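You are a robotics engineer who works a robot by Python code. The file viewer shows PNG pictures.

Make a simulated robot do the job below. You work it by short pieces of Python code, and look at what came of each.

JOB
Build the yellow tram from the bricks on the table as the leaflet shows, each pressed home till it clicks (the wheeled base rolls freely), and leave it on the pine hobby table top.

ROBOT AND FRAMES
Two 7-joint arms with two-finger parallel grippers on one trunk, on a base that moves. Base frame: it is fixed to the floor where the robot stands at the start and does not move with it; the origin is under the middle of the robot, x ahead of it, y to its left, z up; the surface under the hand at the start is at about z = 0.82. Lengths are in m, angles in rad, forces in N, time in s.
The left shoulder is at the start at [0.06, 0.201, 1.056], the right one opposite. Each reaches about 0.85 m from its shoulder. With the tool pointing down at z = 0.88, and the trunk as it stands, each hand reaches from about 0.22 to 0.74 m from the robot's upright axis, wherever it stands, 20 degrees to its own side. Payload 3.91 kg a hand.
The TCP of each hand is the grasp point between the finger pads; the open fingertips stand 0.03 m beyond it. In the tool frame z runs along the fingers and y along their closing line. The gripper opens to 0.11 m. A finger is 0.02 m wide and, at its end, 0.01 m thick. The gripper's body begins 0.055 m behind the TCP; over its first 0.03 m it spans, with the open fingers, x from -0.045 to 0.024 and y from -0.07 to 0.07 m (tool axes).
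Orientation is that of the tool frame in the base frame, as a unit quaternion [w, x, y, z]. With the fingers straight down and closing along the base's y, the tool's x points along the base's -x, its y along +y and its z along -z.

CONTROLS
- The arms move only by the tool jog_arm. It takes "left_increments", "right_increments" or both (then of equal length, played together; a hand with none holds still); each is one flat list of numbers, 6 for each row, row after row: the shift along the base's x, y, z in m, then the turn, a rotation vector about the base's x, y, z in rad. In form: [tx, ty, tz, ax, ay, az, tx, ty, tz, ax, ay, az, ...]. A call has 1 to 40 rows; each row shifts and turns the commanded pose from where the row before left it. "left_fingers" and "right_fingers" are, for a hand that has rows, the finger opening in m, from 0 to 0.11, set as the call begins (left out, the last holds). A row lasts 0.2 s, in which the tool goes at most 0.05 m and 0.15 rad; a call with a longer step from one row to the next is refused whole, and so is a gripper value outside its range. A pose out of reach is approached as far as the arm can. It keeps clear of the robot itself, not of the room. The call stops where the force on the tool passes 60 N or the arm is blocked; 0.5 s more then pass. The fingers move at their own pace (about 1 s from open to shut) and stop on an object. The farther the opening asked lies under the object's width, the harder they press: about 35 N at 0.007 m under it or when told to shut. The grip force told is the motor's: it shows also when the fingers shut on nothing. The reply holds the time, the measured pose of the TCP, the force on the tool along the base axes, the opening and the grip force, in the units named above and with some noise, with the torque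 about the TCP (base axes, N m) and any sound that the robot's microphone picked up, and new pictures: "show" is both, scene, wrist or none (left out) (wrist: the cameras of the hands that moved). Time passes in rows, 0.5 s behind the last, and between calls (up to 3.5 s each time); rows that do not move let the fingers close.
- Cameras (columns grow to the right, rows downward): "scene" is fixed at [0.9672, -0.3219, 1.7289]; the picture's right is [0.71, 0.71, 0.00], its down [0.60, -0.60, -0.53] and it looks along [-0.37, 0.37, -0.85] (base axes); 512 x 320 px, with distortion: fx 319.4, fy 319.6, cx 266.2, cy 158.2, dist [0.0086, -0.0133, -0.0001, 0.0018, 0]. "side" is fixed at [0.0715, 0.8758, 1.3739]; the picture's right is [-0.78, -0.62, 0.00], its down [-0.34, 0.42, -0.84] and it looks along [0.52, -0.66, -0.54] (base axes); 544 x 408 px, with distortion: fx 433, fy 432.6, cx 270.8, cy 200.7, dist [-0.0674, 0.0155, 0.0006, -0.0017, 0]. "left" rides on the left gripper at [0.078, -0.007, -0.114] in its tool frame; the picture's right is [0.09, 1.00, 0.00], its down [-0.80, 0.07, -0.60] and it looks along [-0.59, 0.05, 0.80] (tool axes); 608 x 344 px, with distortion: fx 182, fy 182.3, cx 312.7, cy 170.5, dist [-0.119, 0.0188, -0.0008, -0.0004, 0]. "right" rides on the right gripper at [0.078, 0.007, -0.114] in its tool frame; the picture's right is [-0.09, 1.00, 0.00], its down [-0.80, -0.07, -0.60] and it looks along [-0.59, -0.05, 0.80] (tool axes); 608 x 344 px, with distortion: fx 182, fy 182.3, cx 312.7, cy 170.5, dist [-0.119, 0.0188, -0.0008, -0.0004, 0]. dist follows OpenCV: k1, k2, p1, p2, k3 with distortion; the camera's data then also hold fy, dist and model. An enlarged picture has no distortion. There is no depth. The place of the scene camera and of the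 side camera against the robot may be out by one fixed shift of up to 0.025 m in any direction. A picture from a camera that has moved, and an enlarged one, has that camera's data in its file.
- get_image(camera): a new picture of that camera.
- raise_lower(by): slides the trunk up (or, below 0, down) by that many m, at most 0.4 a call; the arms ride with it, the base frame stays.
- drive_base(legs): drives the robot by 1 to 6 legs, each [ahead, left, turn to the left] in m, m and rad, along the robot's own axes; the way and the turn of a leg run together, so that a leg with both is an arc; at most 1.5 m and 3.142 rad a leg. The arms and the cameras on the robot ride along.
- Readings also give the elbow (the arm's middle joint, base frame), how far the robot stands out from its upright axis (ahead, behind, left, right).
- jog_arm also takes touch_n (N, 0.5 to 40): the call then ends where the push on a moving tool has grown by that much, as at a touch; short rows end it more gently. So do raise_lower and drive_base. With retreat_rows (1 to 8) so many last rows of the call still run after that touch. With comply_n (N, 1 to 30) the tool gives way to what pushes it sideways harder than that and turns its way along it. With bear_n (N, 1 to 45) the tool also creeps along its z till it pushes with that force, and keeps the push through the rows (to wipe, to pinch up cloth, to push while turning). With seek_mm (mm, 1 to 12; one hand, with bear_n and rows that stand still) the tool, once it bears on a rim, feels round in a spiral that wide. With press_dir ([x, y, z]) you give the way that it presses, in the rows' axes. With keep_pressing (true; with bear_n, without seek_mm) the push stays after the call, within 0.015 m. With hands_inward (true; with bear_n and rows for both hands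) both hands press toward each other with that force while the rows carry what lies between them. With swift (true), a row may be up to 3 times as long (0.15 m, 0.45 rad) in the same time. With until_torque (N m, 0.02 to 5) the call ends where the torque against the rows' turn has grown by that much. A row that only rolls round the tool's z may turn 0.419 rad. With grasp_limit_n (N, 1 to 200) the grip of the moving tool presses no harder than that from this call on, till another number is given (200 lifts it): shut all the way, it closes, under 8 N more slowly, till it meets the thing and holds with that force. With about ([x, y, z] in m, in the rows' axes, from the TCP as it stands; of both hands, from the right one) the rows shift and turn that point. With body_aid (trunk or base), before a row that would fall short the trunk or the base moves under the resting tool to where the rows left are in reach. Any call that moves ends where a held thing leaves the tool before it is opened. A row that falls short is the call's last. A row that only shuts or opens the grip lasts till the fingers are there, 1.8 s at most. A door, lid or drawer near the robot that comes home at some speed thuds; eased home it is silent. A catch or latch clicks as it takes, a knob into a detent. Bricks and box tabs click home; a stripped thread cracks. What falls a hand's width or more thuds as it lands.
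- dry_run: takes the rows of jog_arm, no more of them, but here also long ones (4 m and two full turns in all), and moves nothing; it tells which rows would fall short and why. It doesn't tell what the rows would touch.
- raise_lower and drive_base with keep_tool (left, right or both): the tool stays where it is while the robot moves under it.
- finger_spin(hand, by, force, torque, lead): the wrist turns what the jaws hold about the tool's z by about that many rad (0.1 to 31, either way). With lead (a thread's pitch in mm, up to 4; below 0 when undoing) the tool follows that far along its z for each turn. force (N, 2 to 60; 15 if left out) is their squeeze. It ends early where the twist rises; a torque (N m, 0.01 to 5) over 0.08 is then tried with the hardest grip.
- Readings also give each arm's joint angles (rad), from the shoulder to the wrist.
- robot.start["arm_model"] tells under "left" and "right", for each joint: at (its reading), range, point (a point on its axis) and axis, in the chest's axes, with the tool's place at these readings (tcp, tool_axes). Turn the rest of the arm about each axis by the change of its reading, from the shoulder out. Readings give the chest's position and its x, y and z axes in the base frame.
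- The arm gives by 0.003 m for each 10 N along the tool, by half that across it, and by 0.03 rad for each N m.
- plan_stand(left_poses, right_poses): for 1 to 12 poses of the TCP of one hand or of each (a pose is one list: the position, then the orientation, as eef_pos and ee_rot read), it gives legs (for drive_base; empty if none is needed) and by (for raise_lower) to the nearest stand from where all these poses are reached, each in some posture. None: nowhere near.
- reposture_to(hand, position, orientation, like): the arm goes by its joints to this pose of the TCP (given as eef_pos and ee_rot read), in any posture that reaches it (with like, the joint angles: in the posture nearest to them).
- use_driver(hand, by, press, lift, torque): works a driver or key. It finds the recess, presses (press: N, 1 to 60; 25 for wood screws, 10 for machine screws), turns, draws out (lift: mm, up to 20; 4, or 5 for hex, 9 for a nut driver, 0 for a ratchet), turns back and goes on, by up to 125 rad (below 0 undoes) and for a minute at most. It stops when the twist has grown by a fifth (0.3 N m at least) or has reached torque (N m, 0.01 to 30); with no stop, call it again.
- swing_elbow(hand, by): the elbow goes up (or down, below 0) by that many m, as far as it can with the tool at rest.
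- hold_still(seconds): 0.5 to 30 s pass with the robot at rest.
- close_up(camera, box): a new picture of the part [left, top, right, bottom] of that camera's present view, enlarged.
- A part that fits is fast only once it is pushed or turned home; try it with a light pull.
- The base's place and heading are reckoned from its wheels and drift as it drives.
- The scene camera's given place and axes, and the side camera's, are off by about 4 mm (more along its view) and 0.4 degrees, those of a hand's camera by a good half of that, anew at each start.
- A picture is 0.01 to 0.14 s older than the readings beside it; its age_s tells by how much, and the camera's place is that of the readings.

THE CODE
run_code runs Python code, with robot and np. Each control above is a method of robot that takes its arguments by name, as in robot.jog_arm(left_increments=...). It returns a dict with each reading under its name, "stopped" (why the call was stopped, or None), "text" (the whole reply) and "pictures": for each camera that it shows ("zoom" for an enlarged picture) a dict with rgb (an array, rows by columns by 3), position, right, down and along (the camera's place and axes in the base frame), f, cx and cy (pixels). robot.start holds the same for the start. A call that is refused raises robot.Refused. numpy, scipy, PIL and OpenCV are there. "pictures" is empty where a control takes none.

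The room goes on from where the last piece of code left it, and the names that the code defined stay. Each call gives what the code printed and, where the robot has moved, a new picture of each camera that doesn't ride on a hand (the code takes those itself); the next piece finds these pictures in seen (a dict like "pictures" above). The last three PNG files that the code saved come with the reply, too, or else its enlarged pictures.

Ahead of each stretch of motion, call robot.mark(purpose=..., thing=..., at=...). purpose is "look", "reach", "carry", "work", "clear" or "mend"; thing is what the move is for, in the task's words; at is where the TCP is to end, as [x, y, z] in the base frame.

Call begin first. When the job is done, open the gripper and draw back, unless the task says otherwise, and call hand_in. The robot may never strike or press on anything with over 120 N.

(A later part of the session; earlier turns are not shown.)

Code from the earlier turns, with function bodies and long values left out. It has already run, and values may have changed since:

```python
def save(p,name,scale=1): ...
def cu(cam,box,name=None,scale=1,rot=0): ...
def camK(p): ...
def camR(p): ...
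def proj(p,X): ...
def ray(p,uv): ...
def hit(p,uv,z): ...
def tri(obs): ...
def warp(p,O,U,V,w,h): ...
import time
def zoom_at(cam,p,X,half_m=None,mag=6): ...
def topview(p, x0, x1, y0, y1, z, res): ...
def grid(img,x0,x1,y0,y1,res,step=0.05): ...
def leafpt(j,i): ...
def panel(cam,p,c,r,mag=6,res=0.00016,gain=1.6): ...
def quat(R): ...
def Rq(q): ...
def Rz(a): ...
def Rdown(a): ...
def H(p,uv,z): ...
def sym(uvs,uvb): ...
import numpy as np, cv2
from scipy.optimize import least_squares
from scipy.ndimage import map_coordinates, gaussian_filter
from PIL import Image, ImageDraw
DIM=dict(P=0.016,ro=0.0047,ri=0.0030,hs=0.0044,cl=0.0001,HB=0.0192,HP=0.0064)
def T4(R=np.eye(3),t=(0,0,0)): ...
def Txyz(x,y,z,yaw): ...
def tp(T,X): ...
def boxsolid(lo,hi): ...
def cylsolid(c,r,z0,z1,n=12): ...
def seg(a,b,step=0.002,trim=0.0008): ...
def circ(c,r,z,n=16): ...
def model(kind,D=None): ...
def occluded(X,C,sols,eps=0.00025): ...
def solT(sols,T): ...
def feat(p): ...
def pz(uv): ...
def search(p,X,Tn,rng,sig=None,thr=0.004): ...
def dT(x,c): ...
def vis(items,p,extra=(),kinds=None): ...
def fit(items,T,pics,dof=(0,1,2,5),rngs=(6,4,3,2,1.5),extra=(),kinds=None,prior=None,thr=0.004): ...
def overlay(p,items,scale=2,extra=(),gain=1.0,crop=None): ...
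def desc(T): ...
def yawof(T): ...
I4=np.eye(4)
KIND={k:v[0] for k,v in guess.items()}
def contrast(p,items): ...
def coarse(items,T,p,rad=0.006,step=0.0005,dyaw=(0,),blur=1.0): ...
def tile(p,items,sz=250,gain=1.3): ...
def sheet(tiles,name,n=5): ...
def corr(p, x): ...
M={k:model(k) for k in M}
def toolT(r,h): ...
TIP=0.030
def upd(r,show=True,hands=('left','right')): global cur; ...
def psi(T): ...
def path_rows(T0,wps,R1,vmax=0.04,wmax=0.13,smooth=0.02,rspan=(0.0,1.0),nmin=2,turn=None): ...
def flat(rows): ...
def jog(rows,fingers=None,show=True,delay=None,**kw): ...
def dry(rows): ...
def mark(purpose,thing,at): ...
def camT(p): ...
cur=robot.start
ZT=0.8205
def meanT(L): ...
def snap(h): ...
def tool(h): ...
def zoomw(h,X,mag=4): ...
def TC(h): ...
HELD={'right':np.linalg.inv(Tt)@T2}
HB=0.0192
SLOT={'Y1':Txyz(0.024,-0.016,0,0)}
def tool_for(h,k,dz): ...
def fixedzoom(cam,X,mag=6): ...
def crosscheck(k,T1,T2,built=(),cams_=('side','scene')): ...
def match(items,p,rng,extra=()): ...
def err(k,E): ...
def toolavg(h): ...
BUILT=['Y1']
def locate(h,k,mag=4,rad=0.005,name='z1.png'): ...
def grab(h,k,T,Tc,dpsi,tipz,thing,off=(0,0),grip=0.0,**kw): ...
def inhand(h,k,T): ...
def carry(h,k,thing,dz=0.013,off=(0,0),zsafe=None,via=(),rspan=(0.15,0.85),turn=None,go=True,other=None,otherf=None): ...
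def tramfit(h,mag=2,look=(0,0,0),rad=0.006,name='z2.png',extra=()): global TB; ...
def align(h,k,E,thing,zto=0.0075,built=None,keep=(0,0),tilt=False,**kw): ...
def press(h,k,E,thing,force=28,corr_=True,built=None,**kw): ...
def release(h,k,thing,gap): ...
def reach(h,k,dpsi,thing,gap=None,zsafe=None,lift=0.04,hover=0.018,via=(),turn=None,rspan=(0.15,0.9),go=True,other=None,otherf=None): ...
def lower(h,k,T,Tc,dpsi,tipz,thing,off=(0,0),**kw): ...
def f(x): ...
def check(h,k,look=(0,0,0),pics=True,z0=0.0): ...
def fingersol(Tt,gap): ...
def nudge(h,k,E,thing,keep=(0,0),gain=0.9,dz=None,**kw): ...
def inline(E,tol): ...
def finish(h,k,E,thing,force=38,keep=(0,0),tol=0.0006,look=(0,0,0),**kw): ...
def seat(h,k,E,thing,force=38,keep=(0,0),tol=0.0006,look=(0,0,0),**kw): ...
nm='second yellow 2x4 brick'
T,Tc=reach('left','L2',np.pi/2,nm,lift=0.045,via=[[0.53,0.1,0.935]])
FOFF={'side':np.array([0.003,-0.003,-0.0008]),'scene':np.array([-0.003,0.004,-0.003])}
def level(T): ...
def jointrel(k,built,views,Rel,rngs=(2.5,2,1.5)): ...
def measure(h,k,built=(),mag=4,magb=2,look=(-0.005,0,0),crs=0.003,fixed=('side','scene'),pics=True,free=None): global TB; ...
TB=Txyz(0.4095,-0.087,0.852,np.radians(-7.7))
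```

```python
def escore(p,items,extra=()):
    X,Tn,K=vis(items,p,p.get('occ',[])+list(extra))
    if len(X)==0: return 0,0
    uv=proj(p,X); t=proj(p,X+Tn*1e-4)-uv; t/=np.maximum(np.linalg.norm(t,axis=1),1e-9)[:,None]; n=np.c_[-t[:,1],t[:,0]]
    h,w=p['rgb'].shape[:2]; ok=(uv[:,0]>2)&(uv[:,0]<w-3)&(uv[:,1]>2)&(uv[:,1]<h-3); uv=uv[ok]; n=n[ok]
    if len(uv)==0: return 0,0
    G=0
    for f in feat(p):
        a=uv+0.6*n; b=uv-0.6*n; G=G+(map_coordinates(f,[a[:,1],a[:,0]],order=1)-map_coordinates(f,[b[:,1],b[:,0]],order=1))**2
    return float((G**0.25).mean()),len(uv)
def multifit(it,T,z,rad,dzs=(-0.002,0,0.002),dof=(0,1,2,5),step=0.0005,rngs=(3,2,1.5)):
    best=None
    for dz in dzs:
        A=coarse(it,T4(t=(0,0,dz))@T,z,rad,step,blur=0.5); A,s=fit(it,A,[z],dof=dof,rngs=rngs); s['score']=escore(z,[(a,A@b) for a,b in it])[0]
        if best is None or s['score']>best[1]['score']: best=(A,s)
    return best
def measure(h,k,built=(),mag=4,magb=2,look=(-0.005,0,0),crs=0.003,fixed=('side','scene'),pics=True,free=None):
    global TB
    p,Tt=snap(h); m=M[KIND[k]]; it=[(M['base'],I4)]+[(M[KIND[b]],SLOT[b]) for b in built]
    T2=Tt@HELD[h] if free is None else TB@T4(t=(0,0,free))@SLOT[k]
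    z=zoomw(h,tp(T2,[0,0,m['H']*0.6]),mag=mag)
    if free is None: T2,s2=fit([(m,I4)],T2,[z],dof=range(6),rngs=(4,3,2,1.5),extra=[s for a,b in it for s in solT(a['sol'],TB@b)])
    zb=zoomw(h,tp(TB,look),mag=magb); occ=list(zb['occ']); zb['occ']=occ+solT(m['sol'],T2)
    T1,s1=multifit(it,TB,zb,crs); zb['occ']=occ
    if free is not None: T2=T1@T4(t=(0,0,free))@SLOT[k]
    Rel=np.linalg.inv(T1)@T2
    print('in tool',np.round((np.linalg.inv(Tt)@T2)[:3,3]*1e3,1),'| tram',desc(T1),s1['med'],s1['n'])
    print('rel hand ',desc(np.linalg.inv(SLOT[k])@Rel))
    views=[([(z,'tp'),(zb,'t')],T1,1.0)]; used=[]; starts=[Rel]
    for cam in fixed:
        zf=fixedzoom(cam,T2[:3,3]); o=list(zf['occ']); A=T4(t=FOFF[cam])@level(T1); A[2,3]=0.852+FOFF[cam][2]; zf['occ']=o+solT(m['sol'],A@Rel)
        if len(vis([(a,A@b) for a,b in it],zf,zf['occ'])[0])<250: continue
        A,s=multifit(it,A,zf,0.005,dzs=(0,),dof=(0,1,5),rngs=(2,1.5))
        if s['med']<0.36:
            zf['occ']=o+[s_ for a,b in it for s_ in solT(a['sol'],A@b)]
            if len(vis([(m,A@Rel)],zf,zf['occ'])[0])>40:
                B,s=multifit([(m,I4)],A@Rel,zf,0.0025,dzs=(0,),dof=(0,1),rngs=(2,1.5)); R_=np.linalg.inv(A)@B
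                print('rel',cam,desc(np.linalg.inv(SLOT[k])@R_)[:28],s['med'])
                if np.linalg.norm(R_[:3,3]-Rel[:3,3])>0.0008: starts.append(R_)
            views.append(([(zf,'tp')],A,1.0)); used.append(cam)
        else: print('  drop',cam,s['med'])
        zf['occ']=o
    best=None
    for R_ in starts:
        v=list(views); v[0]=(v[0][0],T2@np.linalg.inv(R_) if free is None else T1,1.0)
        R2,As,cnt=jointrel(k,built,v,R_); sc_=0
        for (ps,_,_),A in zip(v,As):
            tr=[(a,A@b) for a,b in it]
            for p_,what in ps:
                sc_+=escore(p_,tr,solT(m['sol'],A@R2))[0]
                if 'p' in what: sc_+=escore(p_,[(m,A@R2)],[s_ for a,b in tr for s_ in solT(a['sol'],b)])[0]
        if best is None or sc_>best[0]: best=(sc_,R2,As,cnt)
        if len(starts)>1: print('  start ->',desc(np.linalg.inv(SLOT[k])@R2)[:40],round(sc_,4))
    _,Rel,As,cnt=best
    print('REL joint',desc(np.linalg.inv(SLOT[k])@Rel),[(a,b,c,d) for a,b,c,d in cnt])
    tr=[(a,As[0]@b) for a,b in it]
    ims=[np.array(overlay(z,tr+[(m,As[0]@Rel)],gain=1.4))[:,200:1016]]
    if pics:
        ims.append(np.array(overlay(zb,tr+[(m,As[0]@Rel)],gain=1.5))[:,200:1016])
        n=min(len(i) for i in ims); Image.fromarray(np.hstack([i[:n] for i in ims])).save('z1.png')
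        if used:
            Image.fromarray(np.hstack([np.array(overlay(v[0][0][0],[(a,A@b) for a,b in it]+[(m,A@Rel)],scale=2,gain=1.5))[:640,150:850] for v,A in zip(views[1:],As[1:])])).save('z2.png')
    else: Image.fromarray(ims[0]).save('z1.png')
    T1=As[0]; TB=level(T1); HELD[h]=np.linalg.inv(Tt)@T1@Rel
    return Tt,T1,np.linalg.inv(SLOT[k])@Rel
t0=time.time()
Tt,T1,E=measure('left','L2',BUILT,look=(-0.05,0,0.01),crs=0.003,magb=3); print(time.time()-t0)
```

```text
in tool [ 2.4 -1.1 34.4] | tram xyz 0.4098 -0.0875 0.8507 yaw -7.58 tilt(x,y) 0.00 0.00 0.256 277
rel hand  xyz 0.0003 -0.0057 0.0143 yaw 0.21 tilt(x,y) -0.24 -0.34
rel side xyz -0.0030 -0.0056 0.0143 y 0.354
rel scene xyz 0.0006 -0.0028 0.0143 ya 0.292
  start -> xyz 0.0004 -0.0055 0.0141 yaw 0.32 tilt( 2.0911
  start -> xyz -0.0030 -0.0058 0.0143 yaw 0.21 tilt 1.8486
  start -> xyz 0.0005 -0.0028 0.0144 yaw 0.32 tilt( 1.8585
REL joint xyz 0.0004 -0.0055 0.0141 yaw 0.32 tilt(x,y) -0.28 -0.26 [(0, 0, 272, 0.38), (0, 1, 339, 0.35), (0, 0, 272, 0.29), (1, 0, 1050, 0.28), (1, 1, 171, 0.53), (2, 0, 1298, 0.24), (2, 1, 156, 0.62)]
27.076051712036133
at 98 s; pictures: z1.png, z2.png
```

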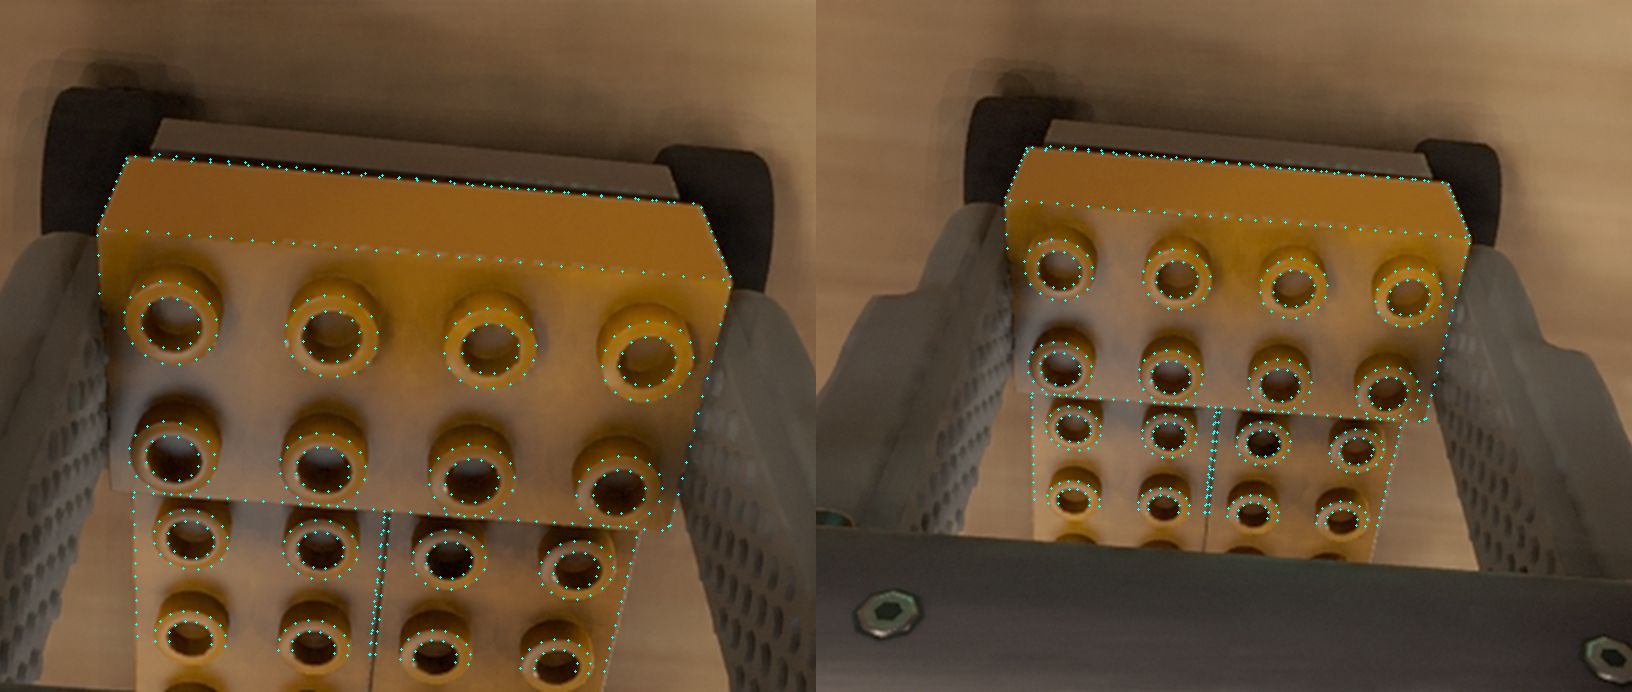

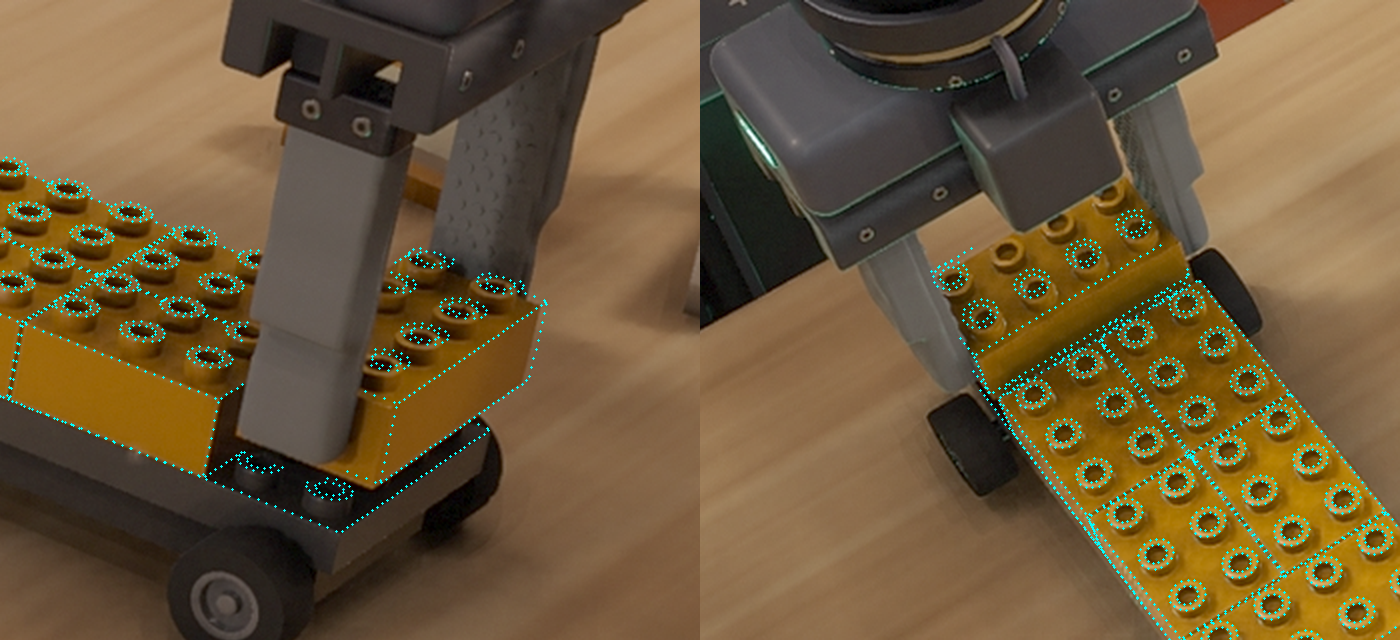

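```python
def measure(h,k,built=(),mag=4,magb=2,look=(-0.005,0,0),crs=0.003,fixed=('side','scene'),pics=True,free=None):
    global TB
    p,Tt=snap(h); m=M[KIND[k]]; it=[(M['base'],I4)]+[(M[KIND[b]],SLOT[b]) for b in built]
    T2=Tt@HELD[h] if free is None else TB@T4(t=(0,0,free))@SLOT[k]
    z=zoomw(h,tp(T2,[0,0,m['H']*0.6]),mag=mag)
    if free is None: T2,s2=fit([(m,I4)],T2,[z],dof=range(6),rngs=(4,3,2,1.5),extra=[s for a,b in it for s in solT(a['sol'],TB@b)])
    zb=zoomw(h,tp(TB,look),mag=magb); occ=list(zb['occ']); zb['occ']=occ+solT(m['sol'],T2)
    T1,s1=multifit(it,TB,zb,crs); zb['occ']=occ
    if free is not None: T2=T1@T4(t=(0,0,free))@SLOT[k]
    Rel=np.linalg.inv(T1)@T2; top=np.array([0,0,m['H']])
    print('in tool',np.round((np.linalg.inv(Tt)@T2)[:3,3]*1e3,1),'| tram',desc(T1),s1['med'],s1['n'])
    sh=lambda R_: np.round((np.linalg.inv(SLOT[k])@R_)[:3,3]*1e3,1)
    txt='hand %s'%sh(Rel)
    views=[([(z,'tp'),(zb,'t')],T1,1.0)]; used=[]; starts=[Rel]; rays=[(tp(np.linalg.inv(T1),z['position']),tp(Rel,top))]
    for cam in fixed:
        zf=fixedzoom(cam,T2[:3,3]); o=list(zf['occ']); A=T4(t=FOFF[cam])@level(T1); A[2,3]=0.852+FOFF[cam][2]; zf['occ']=o+solT(m['sol'],A@Rel)
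        if len(vis([(a,A@b) for a,b in it],zf,zf['occ'])[0])<250: continue
        A,s=multifit(it,A,zf,0.005,dzs=(0,),dof=(0,1,5),rngs=(2,1.5))
        if s['med']<0.38:
            zf['occ']=o+[s_ for a,b in it for s_ in solT(a['sol'],A@b)]
            if len(vis([(m,A@Rel)],zf,zf['occ'])[0])>40:
                B,s=multifit([(m,I4)],A@Rel,zf,0.003,dzs=(0,),dof=(0,1),rngs=(2,1.5)); R_=np.linalg.inv(A)@B
                txt+=' | %s %s %.2f'%(cam,sh(R_),s['med']); rays.append((tp(np.linalg.inv(A),zf['position']),tp(R_,top)))
            views.append(([(zf,'tp')],A,1.0)); used.append(cam)
        else: txt+=' | drop %s %.2f'%(cam,s['med'])
        zf['occ']=o
    if len(rays)>1:
        A_=np.zeros((3,3)); b_=np.zeros(3)
        for c,x in rays:
            v=(x-c)/np.linalg.norm(x-c); Mx=np.eye(3)-np.outer(v,v); A_+=Mx; b_+=Mx@c
        R_=T4(t=np.linalg.solve(A_,b_)-tp(Rel,top))@Rel; txt+=' | TRI %s'%sh(R_)
        starts=[R_]+([Rel] if np.linalg.norm(R_[:3,3]-Rel[:3,3])>0.0008 else [])
    print(txt); best=None
    for R_ in starts:
        v=list(views); v[0]=(v[0][0],T2@np.linalg.inv(R_) if free is None else T1,1.0)
        R2,As,cnt=jointrel(k,built,v,R_,rngs=(2,1.5)); sc_=0
        for (ps,_,_),A in zip(v,As):
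            tr=[(a,A@b) for a,b in it]
            for p_,what in ps:
                sc_+=escore(p_,tr,solT(m['sol'],A@R2))[0]
                if 'p' in what: sc_+=escore(p_,[(m,A@R2)],[s_ for a,b in tr for s_ in solT(a['sol'],b)])[0]
        if best is None or sc_>best[0]: best=(sc_,R2,As,cnt)
        if len(starts)>1: print('  start ->',sh(R2),round(sc_,4))
    _,Rel,As,cnt=best
    print('REL',desc(np.linalg.inv(SLOT[k])@Rel),[(a,b,c,d) for a,b,c,d in cnt])
    tr=[(a,As[0]@b) for a,b in it]
    ims=[np.array(overlay(z,tr+[(m,As[0]@Rel)],gain=1.4))[:,200:1016]]
    if pics:
        ims.append(np.array(overlay(zb,tr+[(m,As[0]@Rel)],gain=1.5))[:,200:1016])
        n=min(len(i) for i in ims); Image.fromarray(np.hstack([i[:n] for i in ims])).save('z1.png')
        if used:
            Image.fromarray(np.hstack([np.array(overlay(v[0][0][0],[(a,A@b) for a,b in it]+[(m,A@Rel)],scale=2,gain=1.5))[:640,150:850] for v,A in zip(views[1:],As[1:])])).save('z2.png')
    else: Image.fromarray(ims[0]).save('z1.png')
    T1=As[0]; TB=level(T1); HELD[h]=np.linalg.inv(Tt)@T1@Rel
    return Tt,T1,np.linalg.inv(SLOT[k])@Rel
Tt,T1,E=measure('left','L2',BUILT,look=(-0.05,0,0.01),crs=0.003,magb=3); print(desc(T1))
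```

```text
in tool [ 2.4 -1.1 34.4] | tram xyz 0.4097 -0.0875 0.8507 yaw -7.58 tilt(x,y) 0.00 0.00 0.267 276
hand [ 0.3 -5.7 14.3] | side [-2.9 -5.6 14.3] 0.36 | scene [ 0.6 -2.8 14.3] 0.30 | TRI [ 0.2 -4.3 12.4]
  start -> [ 0.4 -4.2 12.5] 2.272
  start -> [ 0.4 -5.6 14.1] 2.0802
REL xyz 0.0004 -0.0042 0.0125 yaw 0.29 tilt(x,y) -0.43 -0.35 [(0, 0, 277, 0.23), (0, 1, 343, 0.35), (0, 0, 277, 0.22), (1, 0, 1047, 0.28), (1, 1, 220, 0.32), (2, 0, 1288, 0.24), (2, 1, 214, 0.32)]
xyz 0.4083 -0.0873 0.8524 yaw -7.64 tilt(x,y) 0.03 -0.19
at 98 s; pictures: z1.png, z2.png
```

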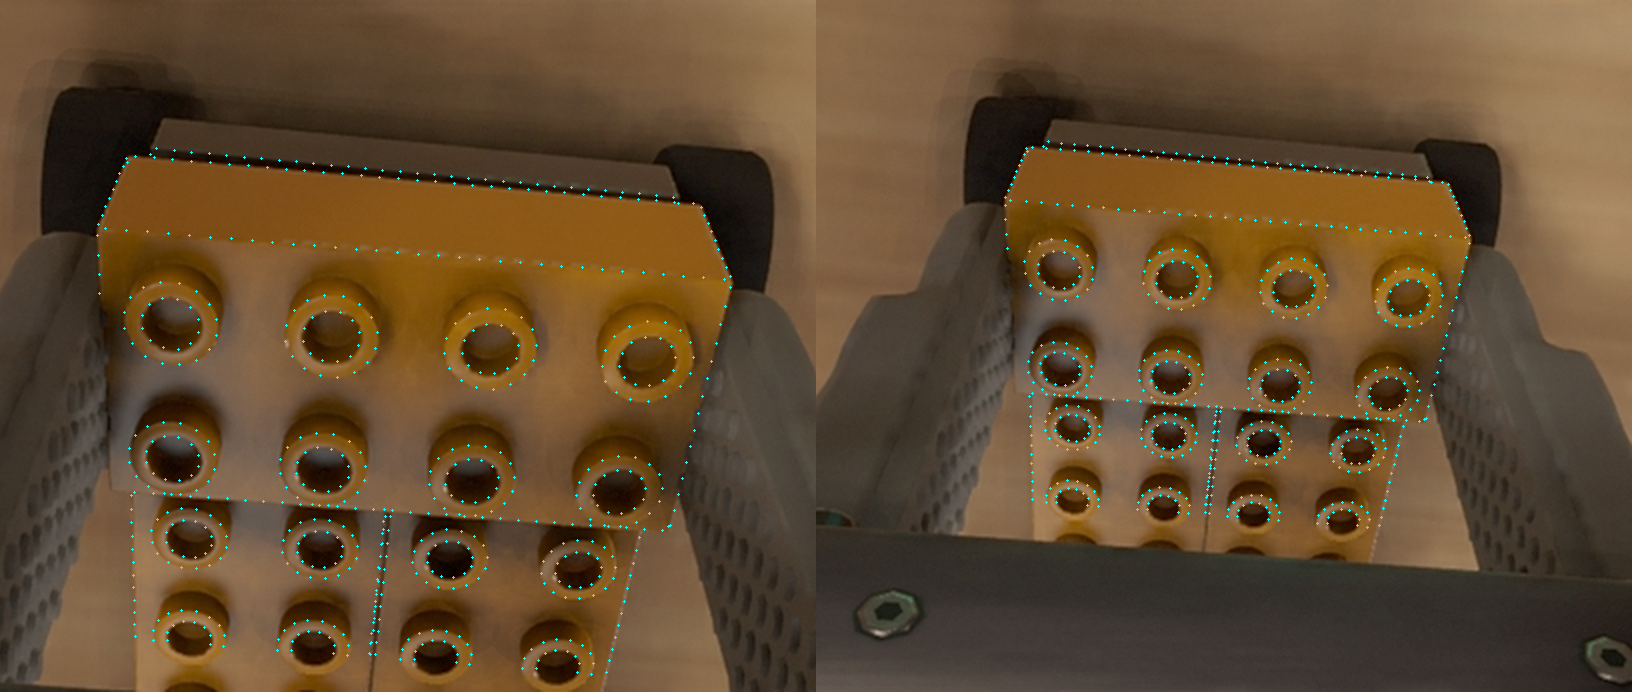

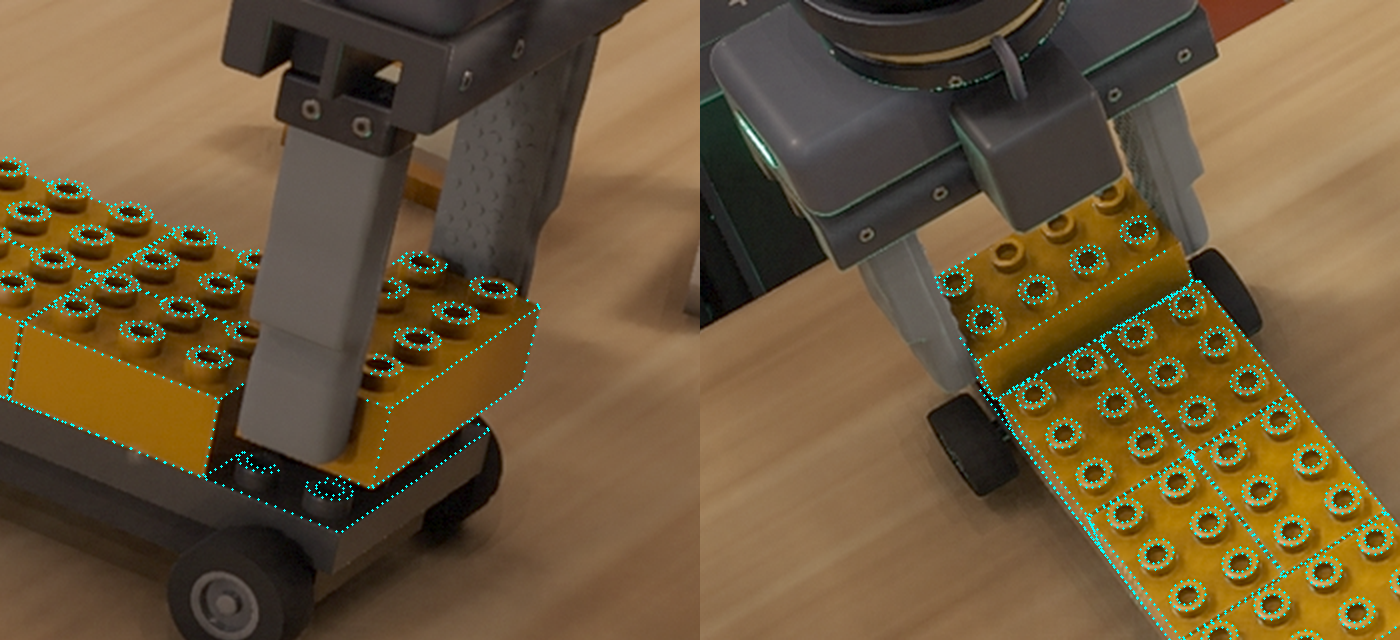

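```python
Tt,T1,E=seat('left','L2',E,nm,force=40,keep=(-0.0003,0),tol=0.00065,look=(-0.05,0,0.01),magb=3)
```

```text
left pos [0.3468, -0.0756, 0.895] psi -7.9 lean [ 0.2  -0.47] F [0.5, 0.8, -0.2] M [-0.03, 0.0, 0.01] gap 0.0625 grip 35.0
   time: 99.3 | left joints allow a turn about the tool's z of: [4.538, -3.142] | stopped: None
in tool [ 2.4 -1.1 34.4] | tram xyz 0.4089 -0.0869 0.8520 yaw -7.72 tilt(x,y) 0.00 0.00 0.257 280
hand [-1.2 -0.7  8.4] | side [-1.4 -0.6  8.4] 0.34 | scene [-1.1 -0.2  8.4] 0.28 | TRI [-1.1 -0.5  8.2]
REL xyz -0.0011 -0.0006 0.0082 yaw -0.18 tilt(x,y) -0.46 0.03 [(0, 0, 274, 0.26), (0, 1, 344, 0.38), (0, 0, 276, 0.25), (1, 0, 1016, 0.3), (1, 1, 220, 0.32), (2, 0, 1333, 0.21), (2, 1, 173, 0.24)]
left pos [0.3474, -0.0764, 0.8944] psi -7.9 lean [ 0.2  -0.47] F [0.9, 0.1, -0.8] M [0.03, -0.01, 0.05] gap 0.0625 grip 35.1
   time: 100.0 | left joints allow a turn about the tool's z of: [4.538, -3.142] | stopped: None
in tool [ 2.4 -1.1 34.4] | tram xyz 0.4079 -0.0874 0.8534 yaw -7.73 tilt(x,y) 0.00 0.00 0.229 266
hand [-0.2 -0.6  7.8] | side [-0.6 -0.7  7.8] 0.35 | scene [-0.2 -0.5  7.8] 0.25 | TRI [-0.2 -0.5  7.6]
REL xyz -0.0002 -0.0005 0.0077 yaw -0.24 tilt(x,y) -0.51 -0.27 [(0, 0, 264, 0.27), (0, 1, 343, 0.36), (0, 0, 265, 0.25), (1, 0, 993, 0.29), (1, 1, 225, 0.33), (2, 0, 1327, 0.21), (2, 1, 180, 0.24)]
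left pos [0.3499, -0.0787, 0.8862] psi -7.7 lean [0.24 0.1 ] F [0.2, -0.6, 1.2] M [0.09, 0.1, 0.02] gap 0.0625 grip 35.1
   time: 103.2 | left joints allow a turn about the tool's z of: [4.538, -3.142] | heard: click | stopped in row 14 (left hand): the force on the tool changed by as much as was asked; the commanded pose now lies on the row's line, as far along as the tool got | stopped: stopped in row 14 (left hand): the force on the tool changed by as much as was asked; the commanded pose now lies on the row's line, as far along as the tool got
in tool [ 2.4 -1.1 34.4] | tram xyz 0.4107 -0.0880 0.8525 yaw -7.61 tilt(x,y) 0.00 0.00 0.245 230
hand [-0.  -0.2  0.4] | side [-0.8 -0.2  0.4] 0.30 | scene [0.1 0.5 0.4] 0.25 | TRI [-0.   0.1 -0.1]
REL xyz 0.0001 0.0000 0.0000 yaw -0.05 tilt(x,y) -0.11 -0.28 [(0, 0, 224, 0.33), (0, 1, 343, 0.34), (0, 0, 224, 0.25), (1, 0, 1015, 0.31), (1, 1, 236, 0.27), (2, 0, 1364, 0.22), (2, 1, 169, 0.26)]
at 103 s; pictures: scene, side, z1.png, z2.png
```

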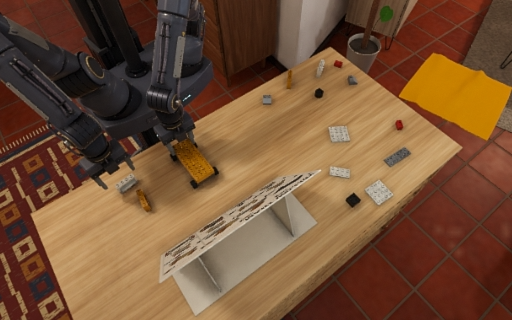

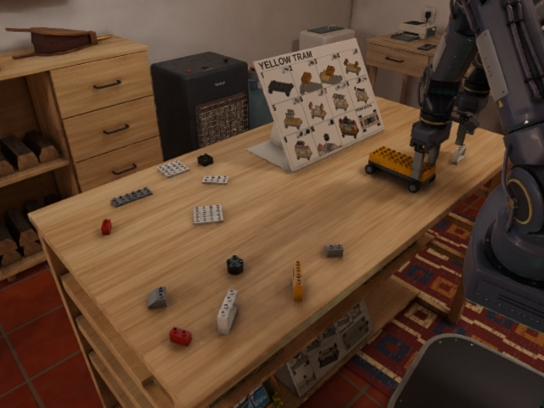

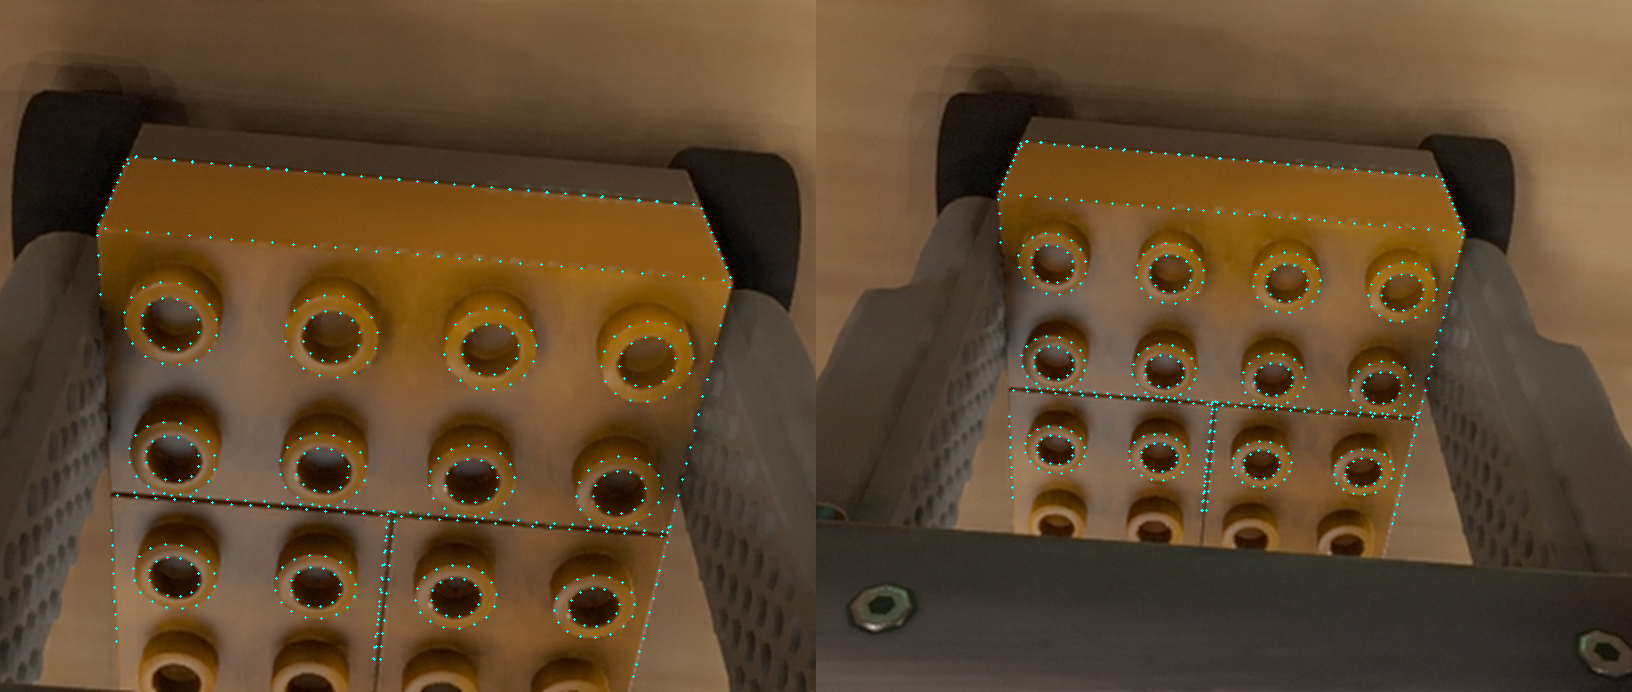

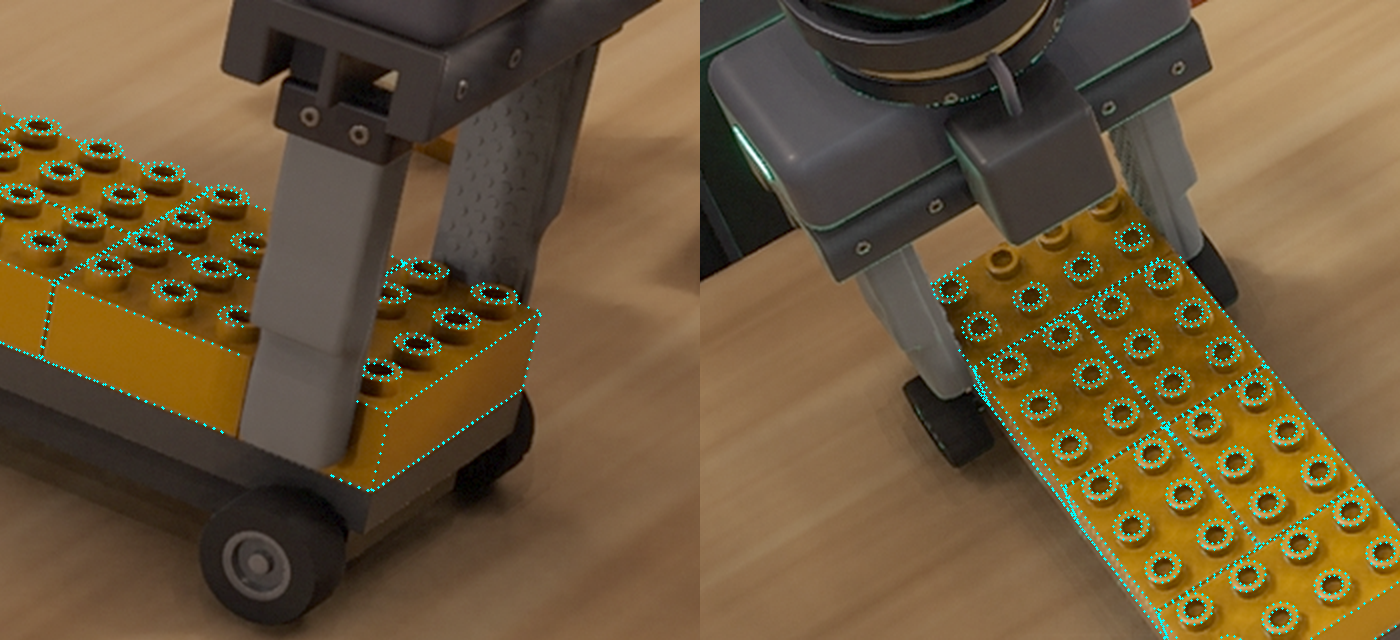

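```python
release('left','L2',nm,0.084)
SLOT.update({'WW1':Txyz(0,-0.024,HB,np.pi),'WW2':Txyz(0,0.024,HB,np.pi)})
Tw,Tcw=locate('right','WW1',name='z2.png')
def lower_rows(T,Tc,dpsi,tipz,off=(0,0),vmax=0.018):
    tg=tp(T,[off[0],off[1],0]); tg[2]=0.5*(T[2,3]+ZT)+tipz+TIP
    ps=yawof(T)+dpsi; ps=psi(Tc)+(ps-psi(Tc)+np.pi)%(2*np.pi)-np.pi; dz=Tc[2,3]-tg[2]
    return path_rows(Tc,[tg+[0,0,dz*0.65],tg],Rdown(ps),vmax=vmax,smooth=0.004,rspan=(0,0.45)),tg
rr,tg=lower_rows(Tw,Tcw,-np.pi/2,0.010)
T,Tc=reach('left','WW2',np.pi/2,'white windows',lift=0.06,zsafe=0.95,other={'right':rr})
Image.open('z1.png').save('z3.png')
```

```text
WW1 xyz 0.3197 -0.2825 0.8214 yaw 89.58 tilt(x,y) 0.00 0.00 0.274 260 was [ 0.3215 -0.2827]
21 rows [0.4267 0.5442 0.9106] every row is in reach
left pos [0.4276, 0.5441, 0.9099] psi 26.1 lean [0.22 0.05] F [-0.4, 0.3, -0.2] M [0.01, -0.02, 0.02] gap 0.0845 grip 0.1
right pos [0.3206, -0.2825, 0.861] psi -0.7 lean [ 0.11 -0.23] F [-0.4, 0.5, 0.4] M [0.02, 0.0, -0.03] gap 0.0822 grip 0.0
   time: 109.1 | left joints allow a turn about the tool's z of: [3.142, -3.84] | right joints allow a turn about the tool's z of: [4.363, -3.84] | stopped: None
WW2 xyz 0.4281 0.5426 0.8210 yaw -64.23 tilt(x,y) 0.00 0.00 0.269 261 was [0.4267 0.5442]
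at 109 s; pictures: scene, side, z2.png, z1.png, z3.png
```

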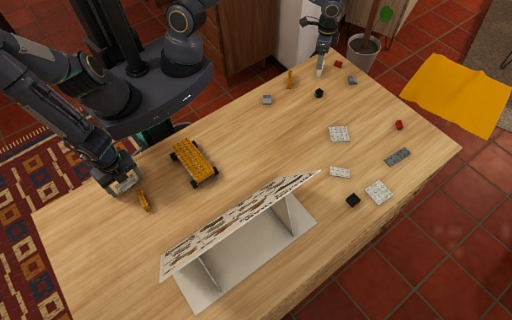

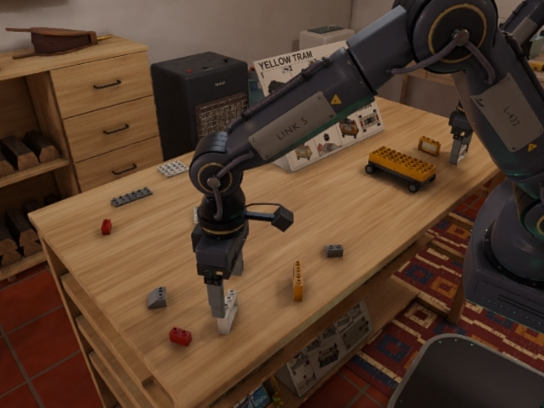

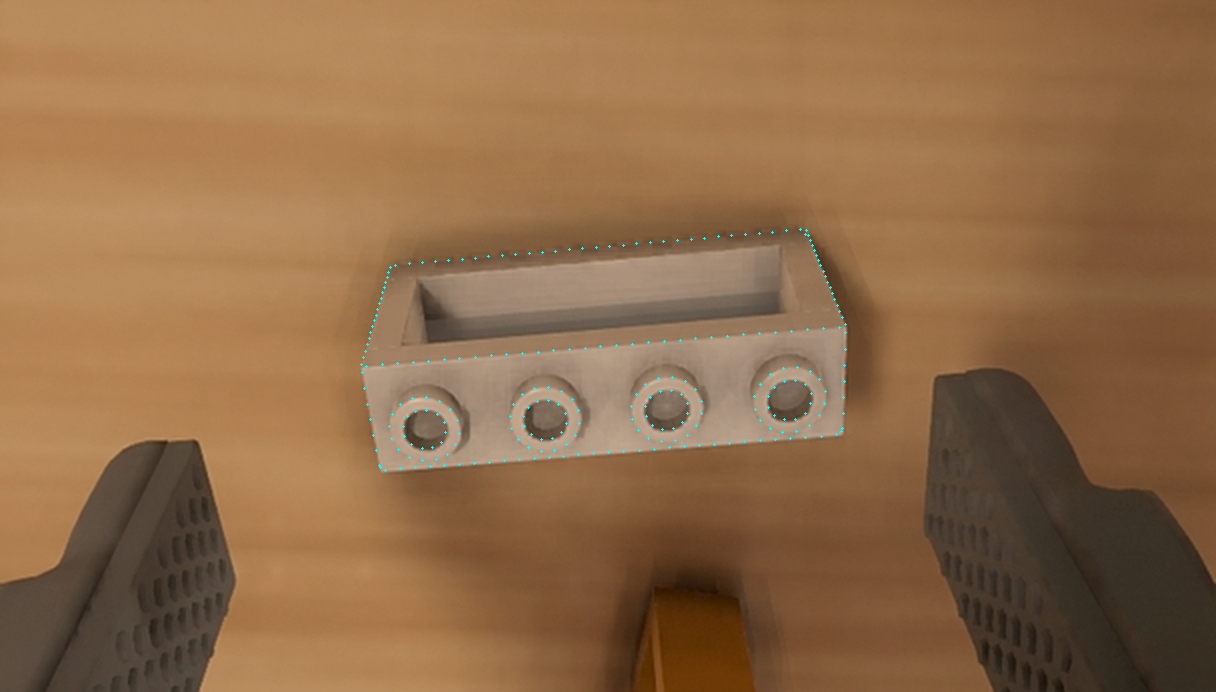

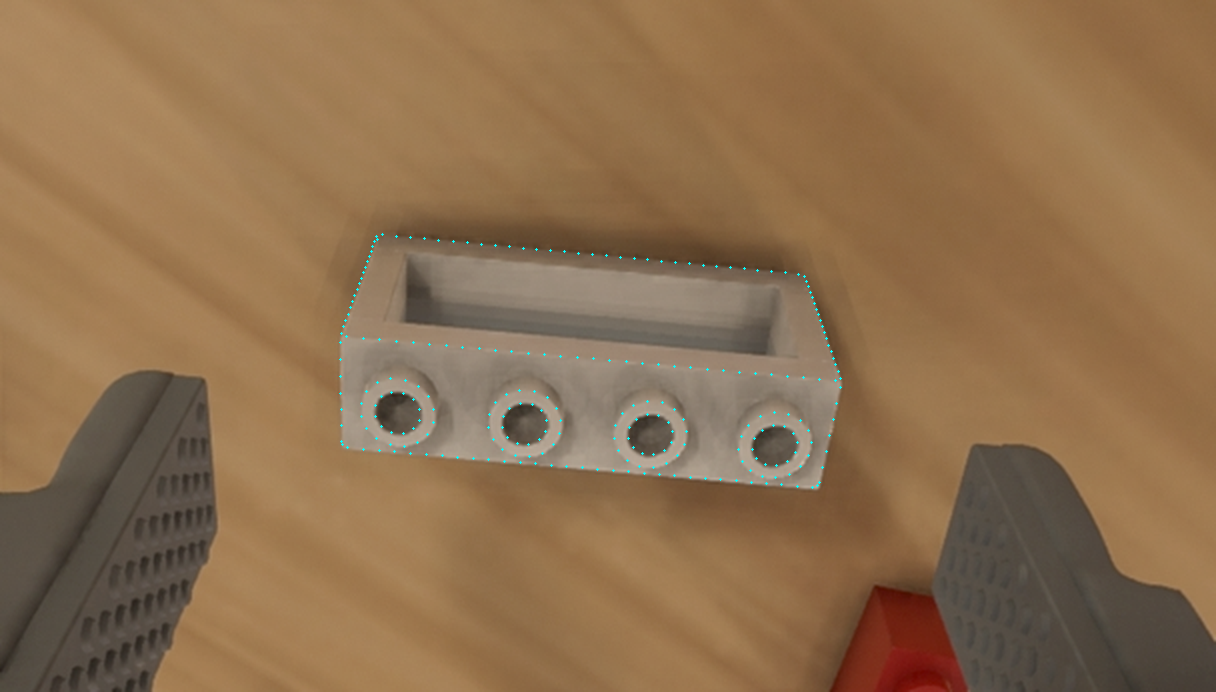

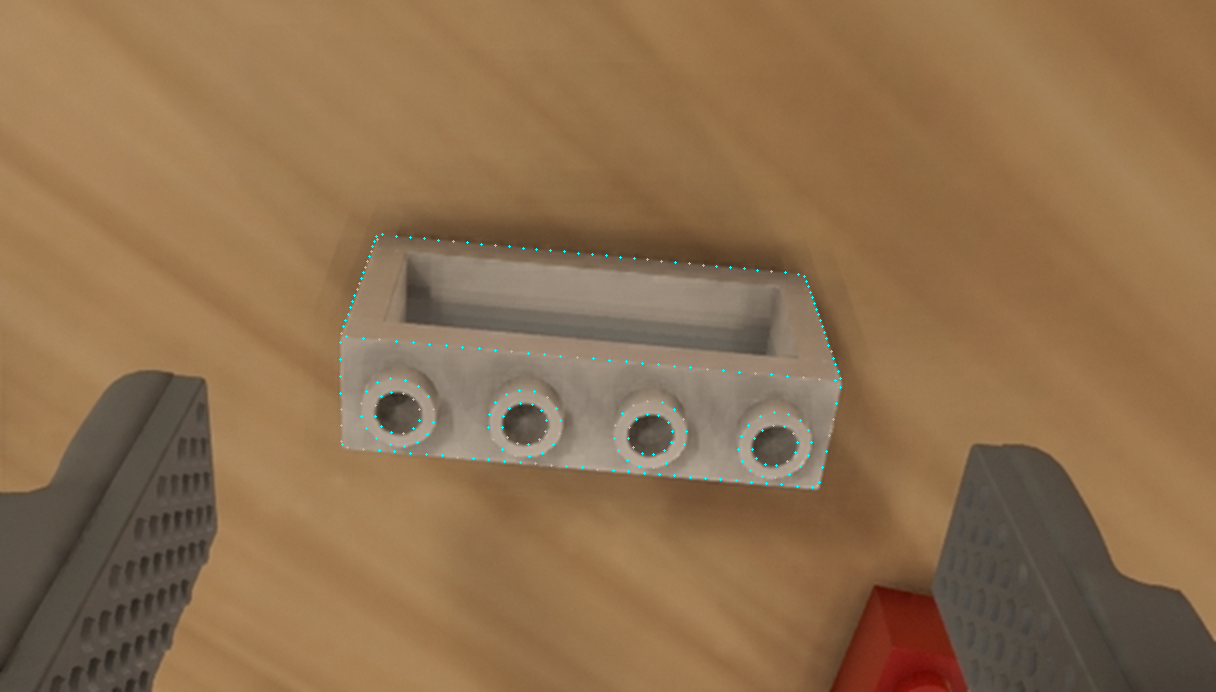

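```python
M['win']=model('win',{**DIM,'HB':(DIM['HB']+0.0192)/2})
rl,tg=lower_rows(T,Tc,np.pi/2,0.010); Tw2=T
nm='first white window'
mark('reach','white windows',tg)
jog({'left':rl,'right':np.zeros(6)},{'right':0.0})
T2=inhand('right','WW1',Tw)
TB=Txyz(0.4115,-0.0875,0.852,np.radians(-7.3))
if cur['right_grip_force']>25:
    rows=carry('right','WW1',nm,dz=0.014,other={'left':np.zeros((1,6))},otherf={'left':0.0},rspan=(0.22,0.85))
    Tt,T1,E=measure('right','WW1',BUILT,look=(0,-0.01,0.02),crs=0.004,mag=3.5)
```

```text
left pos [0.4286, 0.5437, 0.8613] psi 25.7 lean [-0.06 -0.25] F [1.1, -0.2, 0.7] M [0.01, 0.03, 0.02] gap 0.0845 grip 0.0
right pos [0.3206, -0.2829, 0.8614] psi -0.8 lean [ 0.34 -0.12] F [-0.3, -0.6, 1.9] M [-0.07, 0.01, -0.01] gap 0.0631 grip 35.2
   time: 110.7 | left joints allow a turn about the tool's z of: [3.142, -3.84] | right joints allow a turn about the tool's z of: [4.363, -3.84] | stopped: None
held xyz 0.3201 -0.2848 0.8207 yaw 89.42 tilt(x,y) 0.00 0.00 0.345 | in tool [ 0.5 -1.2 40.3] tilt [-0.15 -0.09]
20 rows; psi 82.6 [ 0.4073 -0.1106  0.9255] every row is in reach
right pos [0.4075, -0.1118, 0.9251] psi 82.6 lean [-0.01 -0.16] F [0.2, 0.3, -0.2] M [0.01, -0.02, 0.01] gap 0.0631 grip 35.5
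left pos [0.4284, 0.544, 0.8617] psi 25.7 lean [ 0.27 -0.17] F [-0.5, 0.3, -0.5] M [0.0, 0.03, 0.0] gap 0.0631 grip 34.8
   time: 115.2 | left joints allow a turn about the tool's z of: [3.142, -3.84] | right joints allow a turn about the tool's z of: [5.061, -2.793] | stopped: None
in tool [ 0.7 -1.2 39.9] | tram xyz 0.4096 -0.0860 0.8535 yaw -7.30 tilt(x,y) 0.00 0.00 0.197 760
hand [ 0.5  3.6 13.5] | side [ 0.8  2.5 13.5] 0.31 | TRI [ 0.4  3.3 13.1]
REL xyz 0.0004 0.0035 0.0131 yaw 0.17 tilt(x,y) -0.31 -0.58 [(0, 0, 780, 0.21), (0, 1, 224, 0.36), (0, 0, 764, 0.23), (1, 0, 1740, 0.3), (1, 1, 163, 0.37), (2, 0, 894, 0.29), (2, 1, 4, 0.81)]
at 115 s; pictures: scene, side, z1.png, z2.png
```

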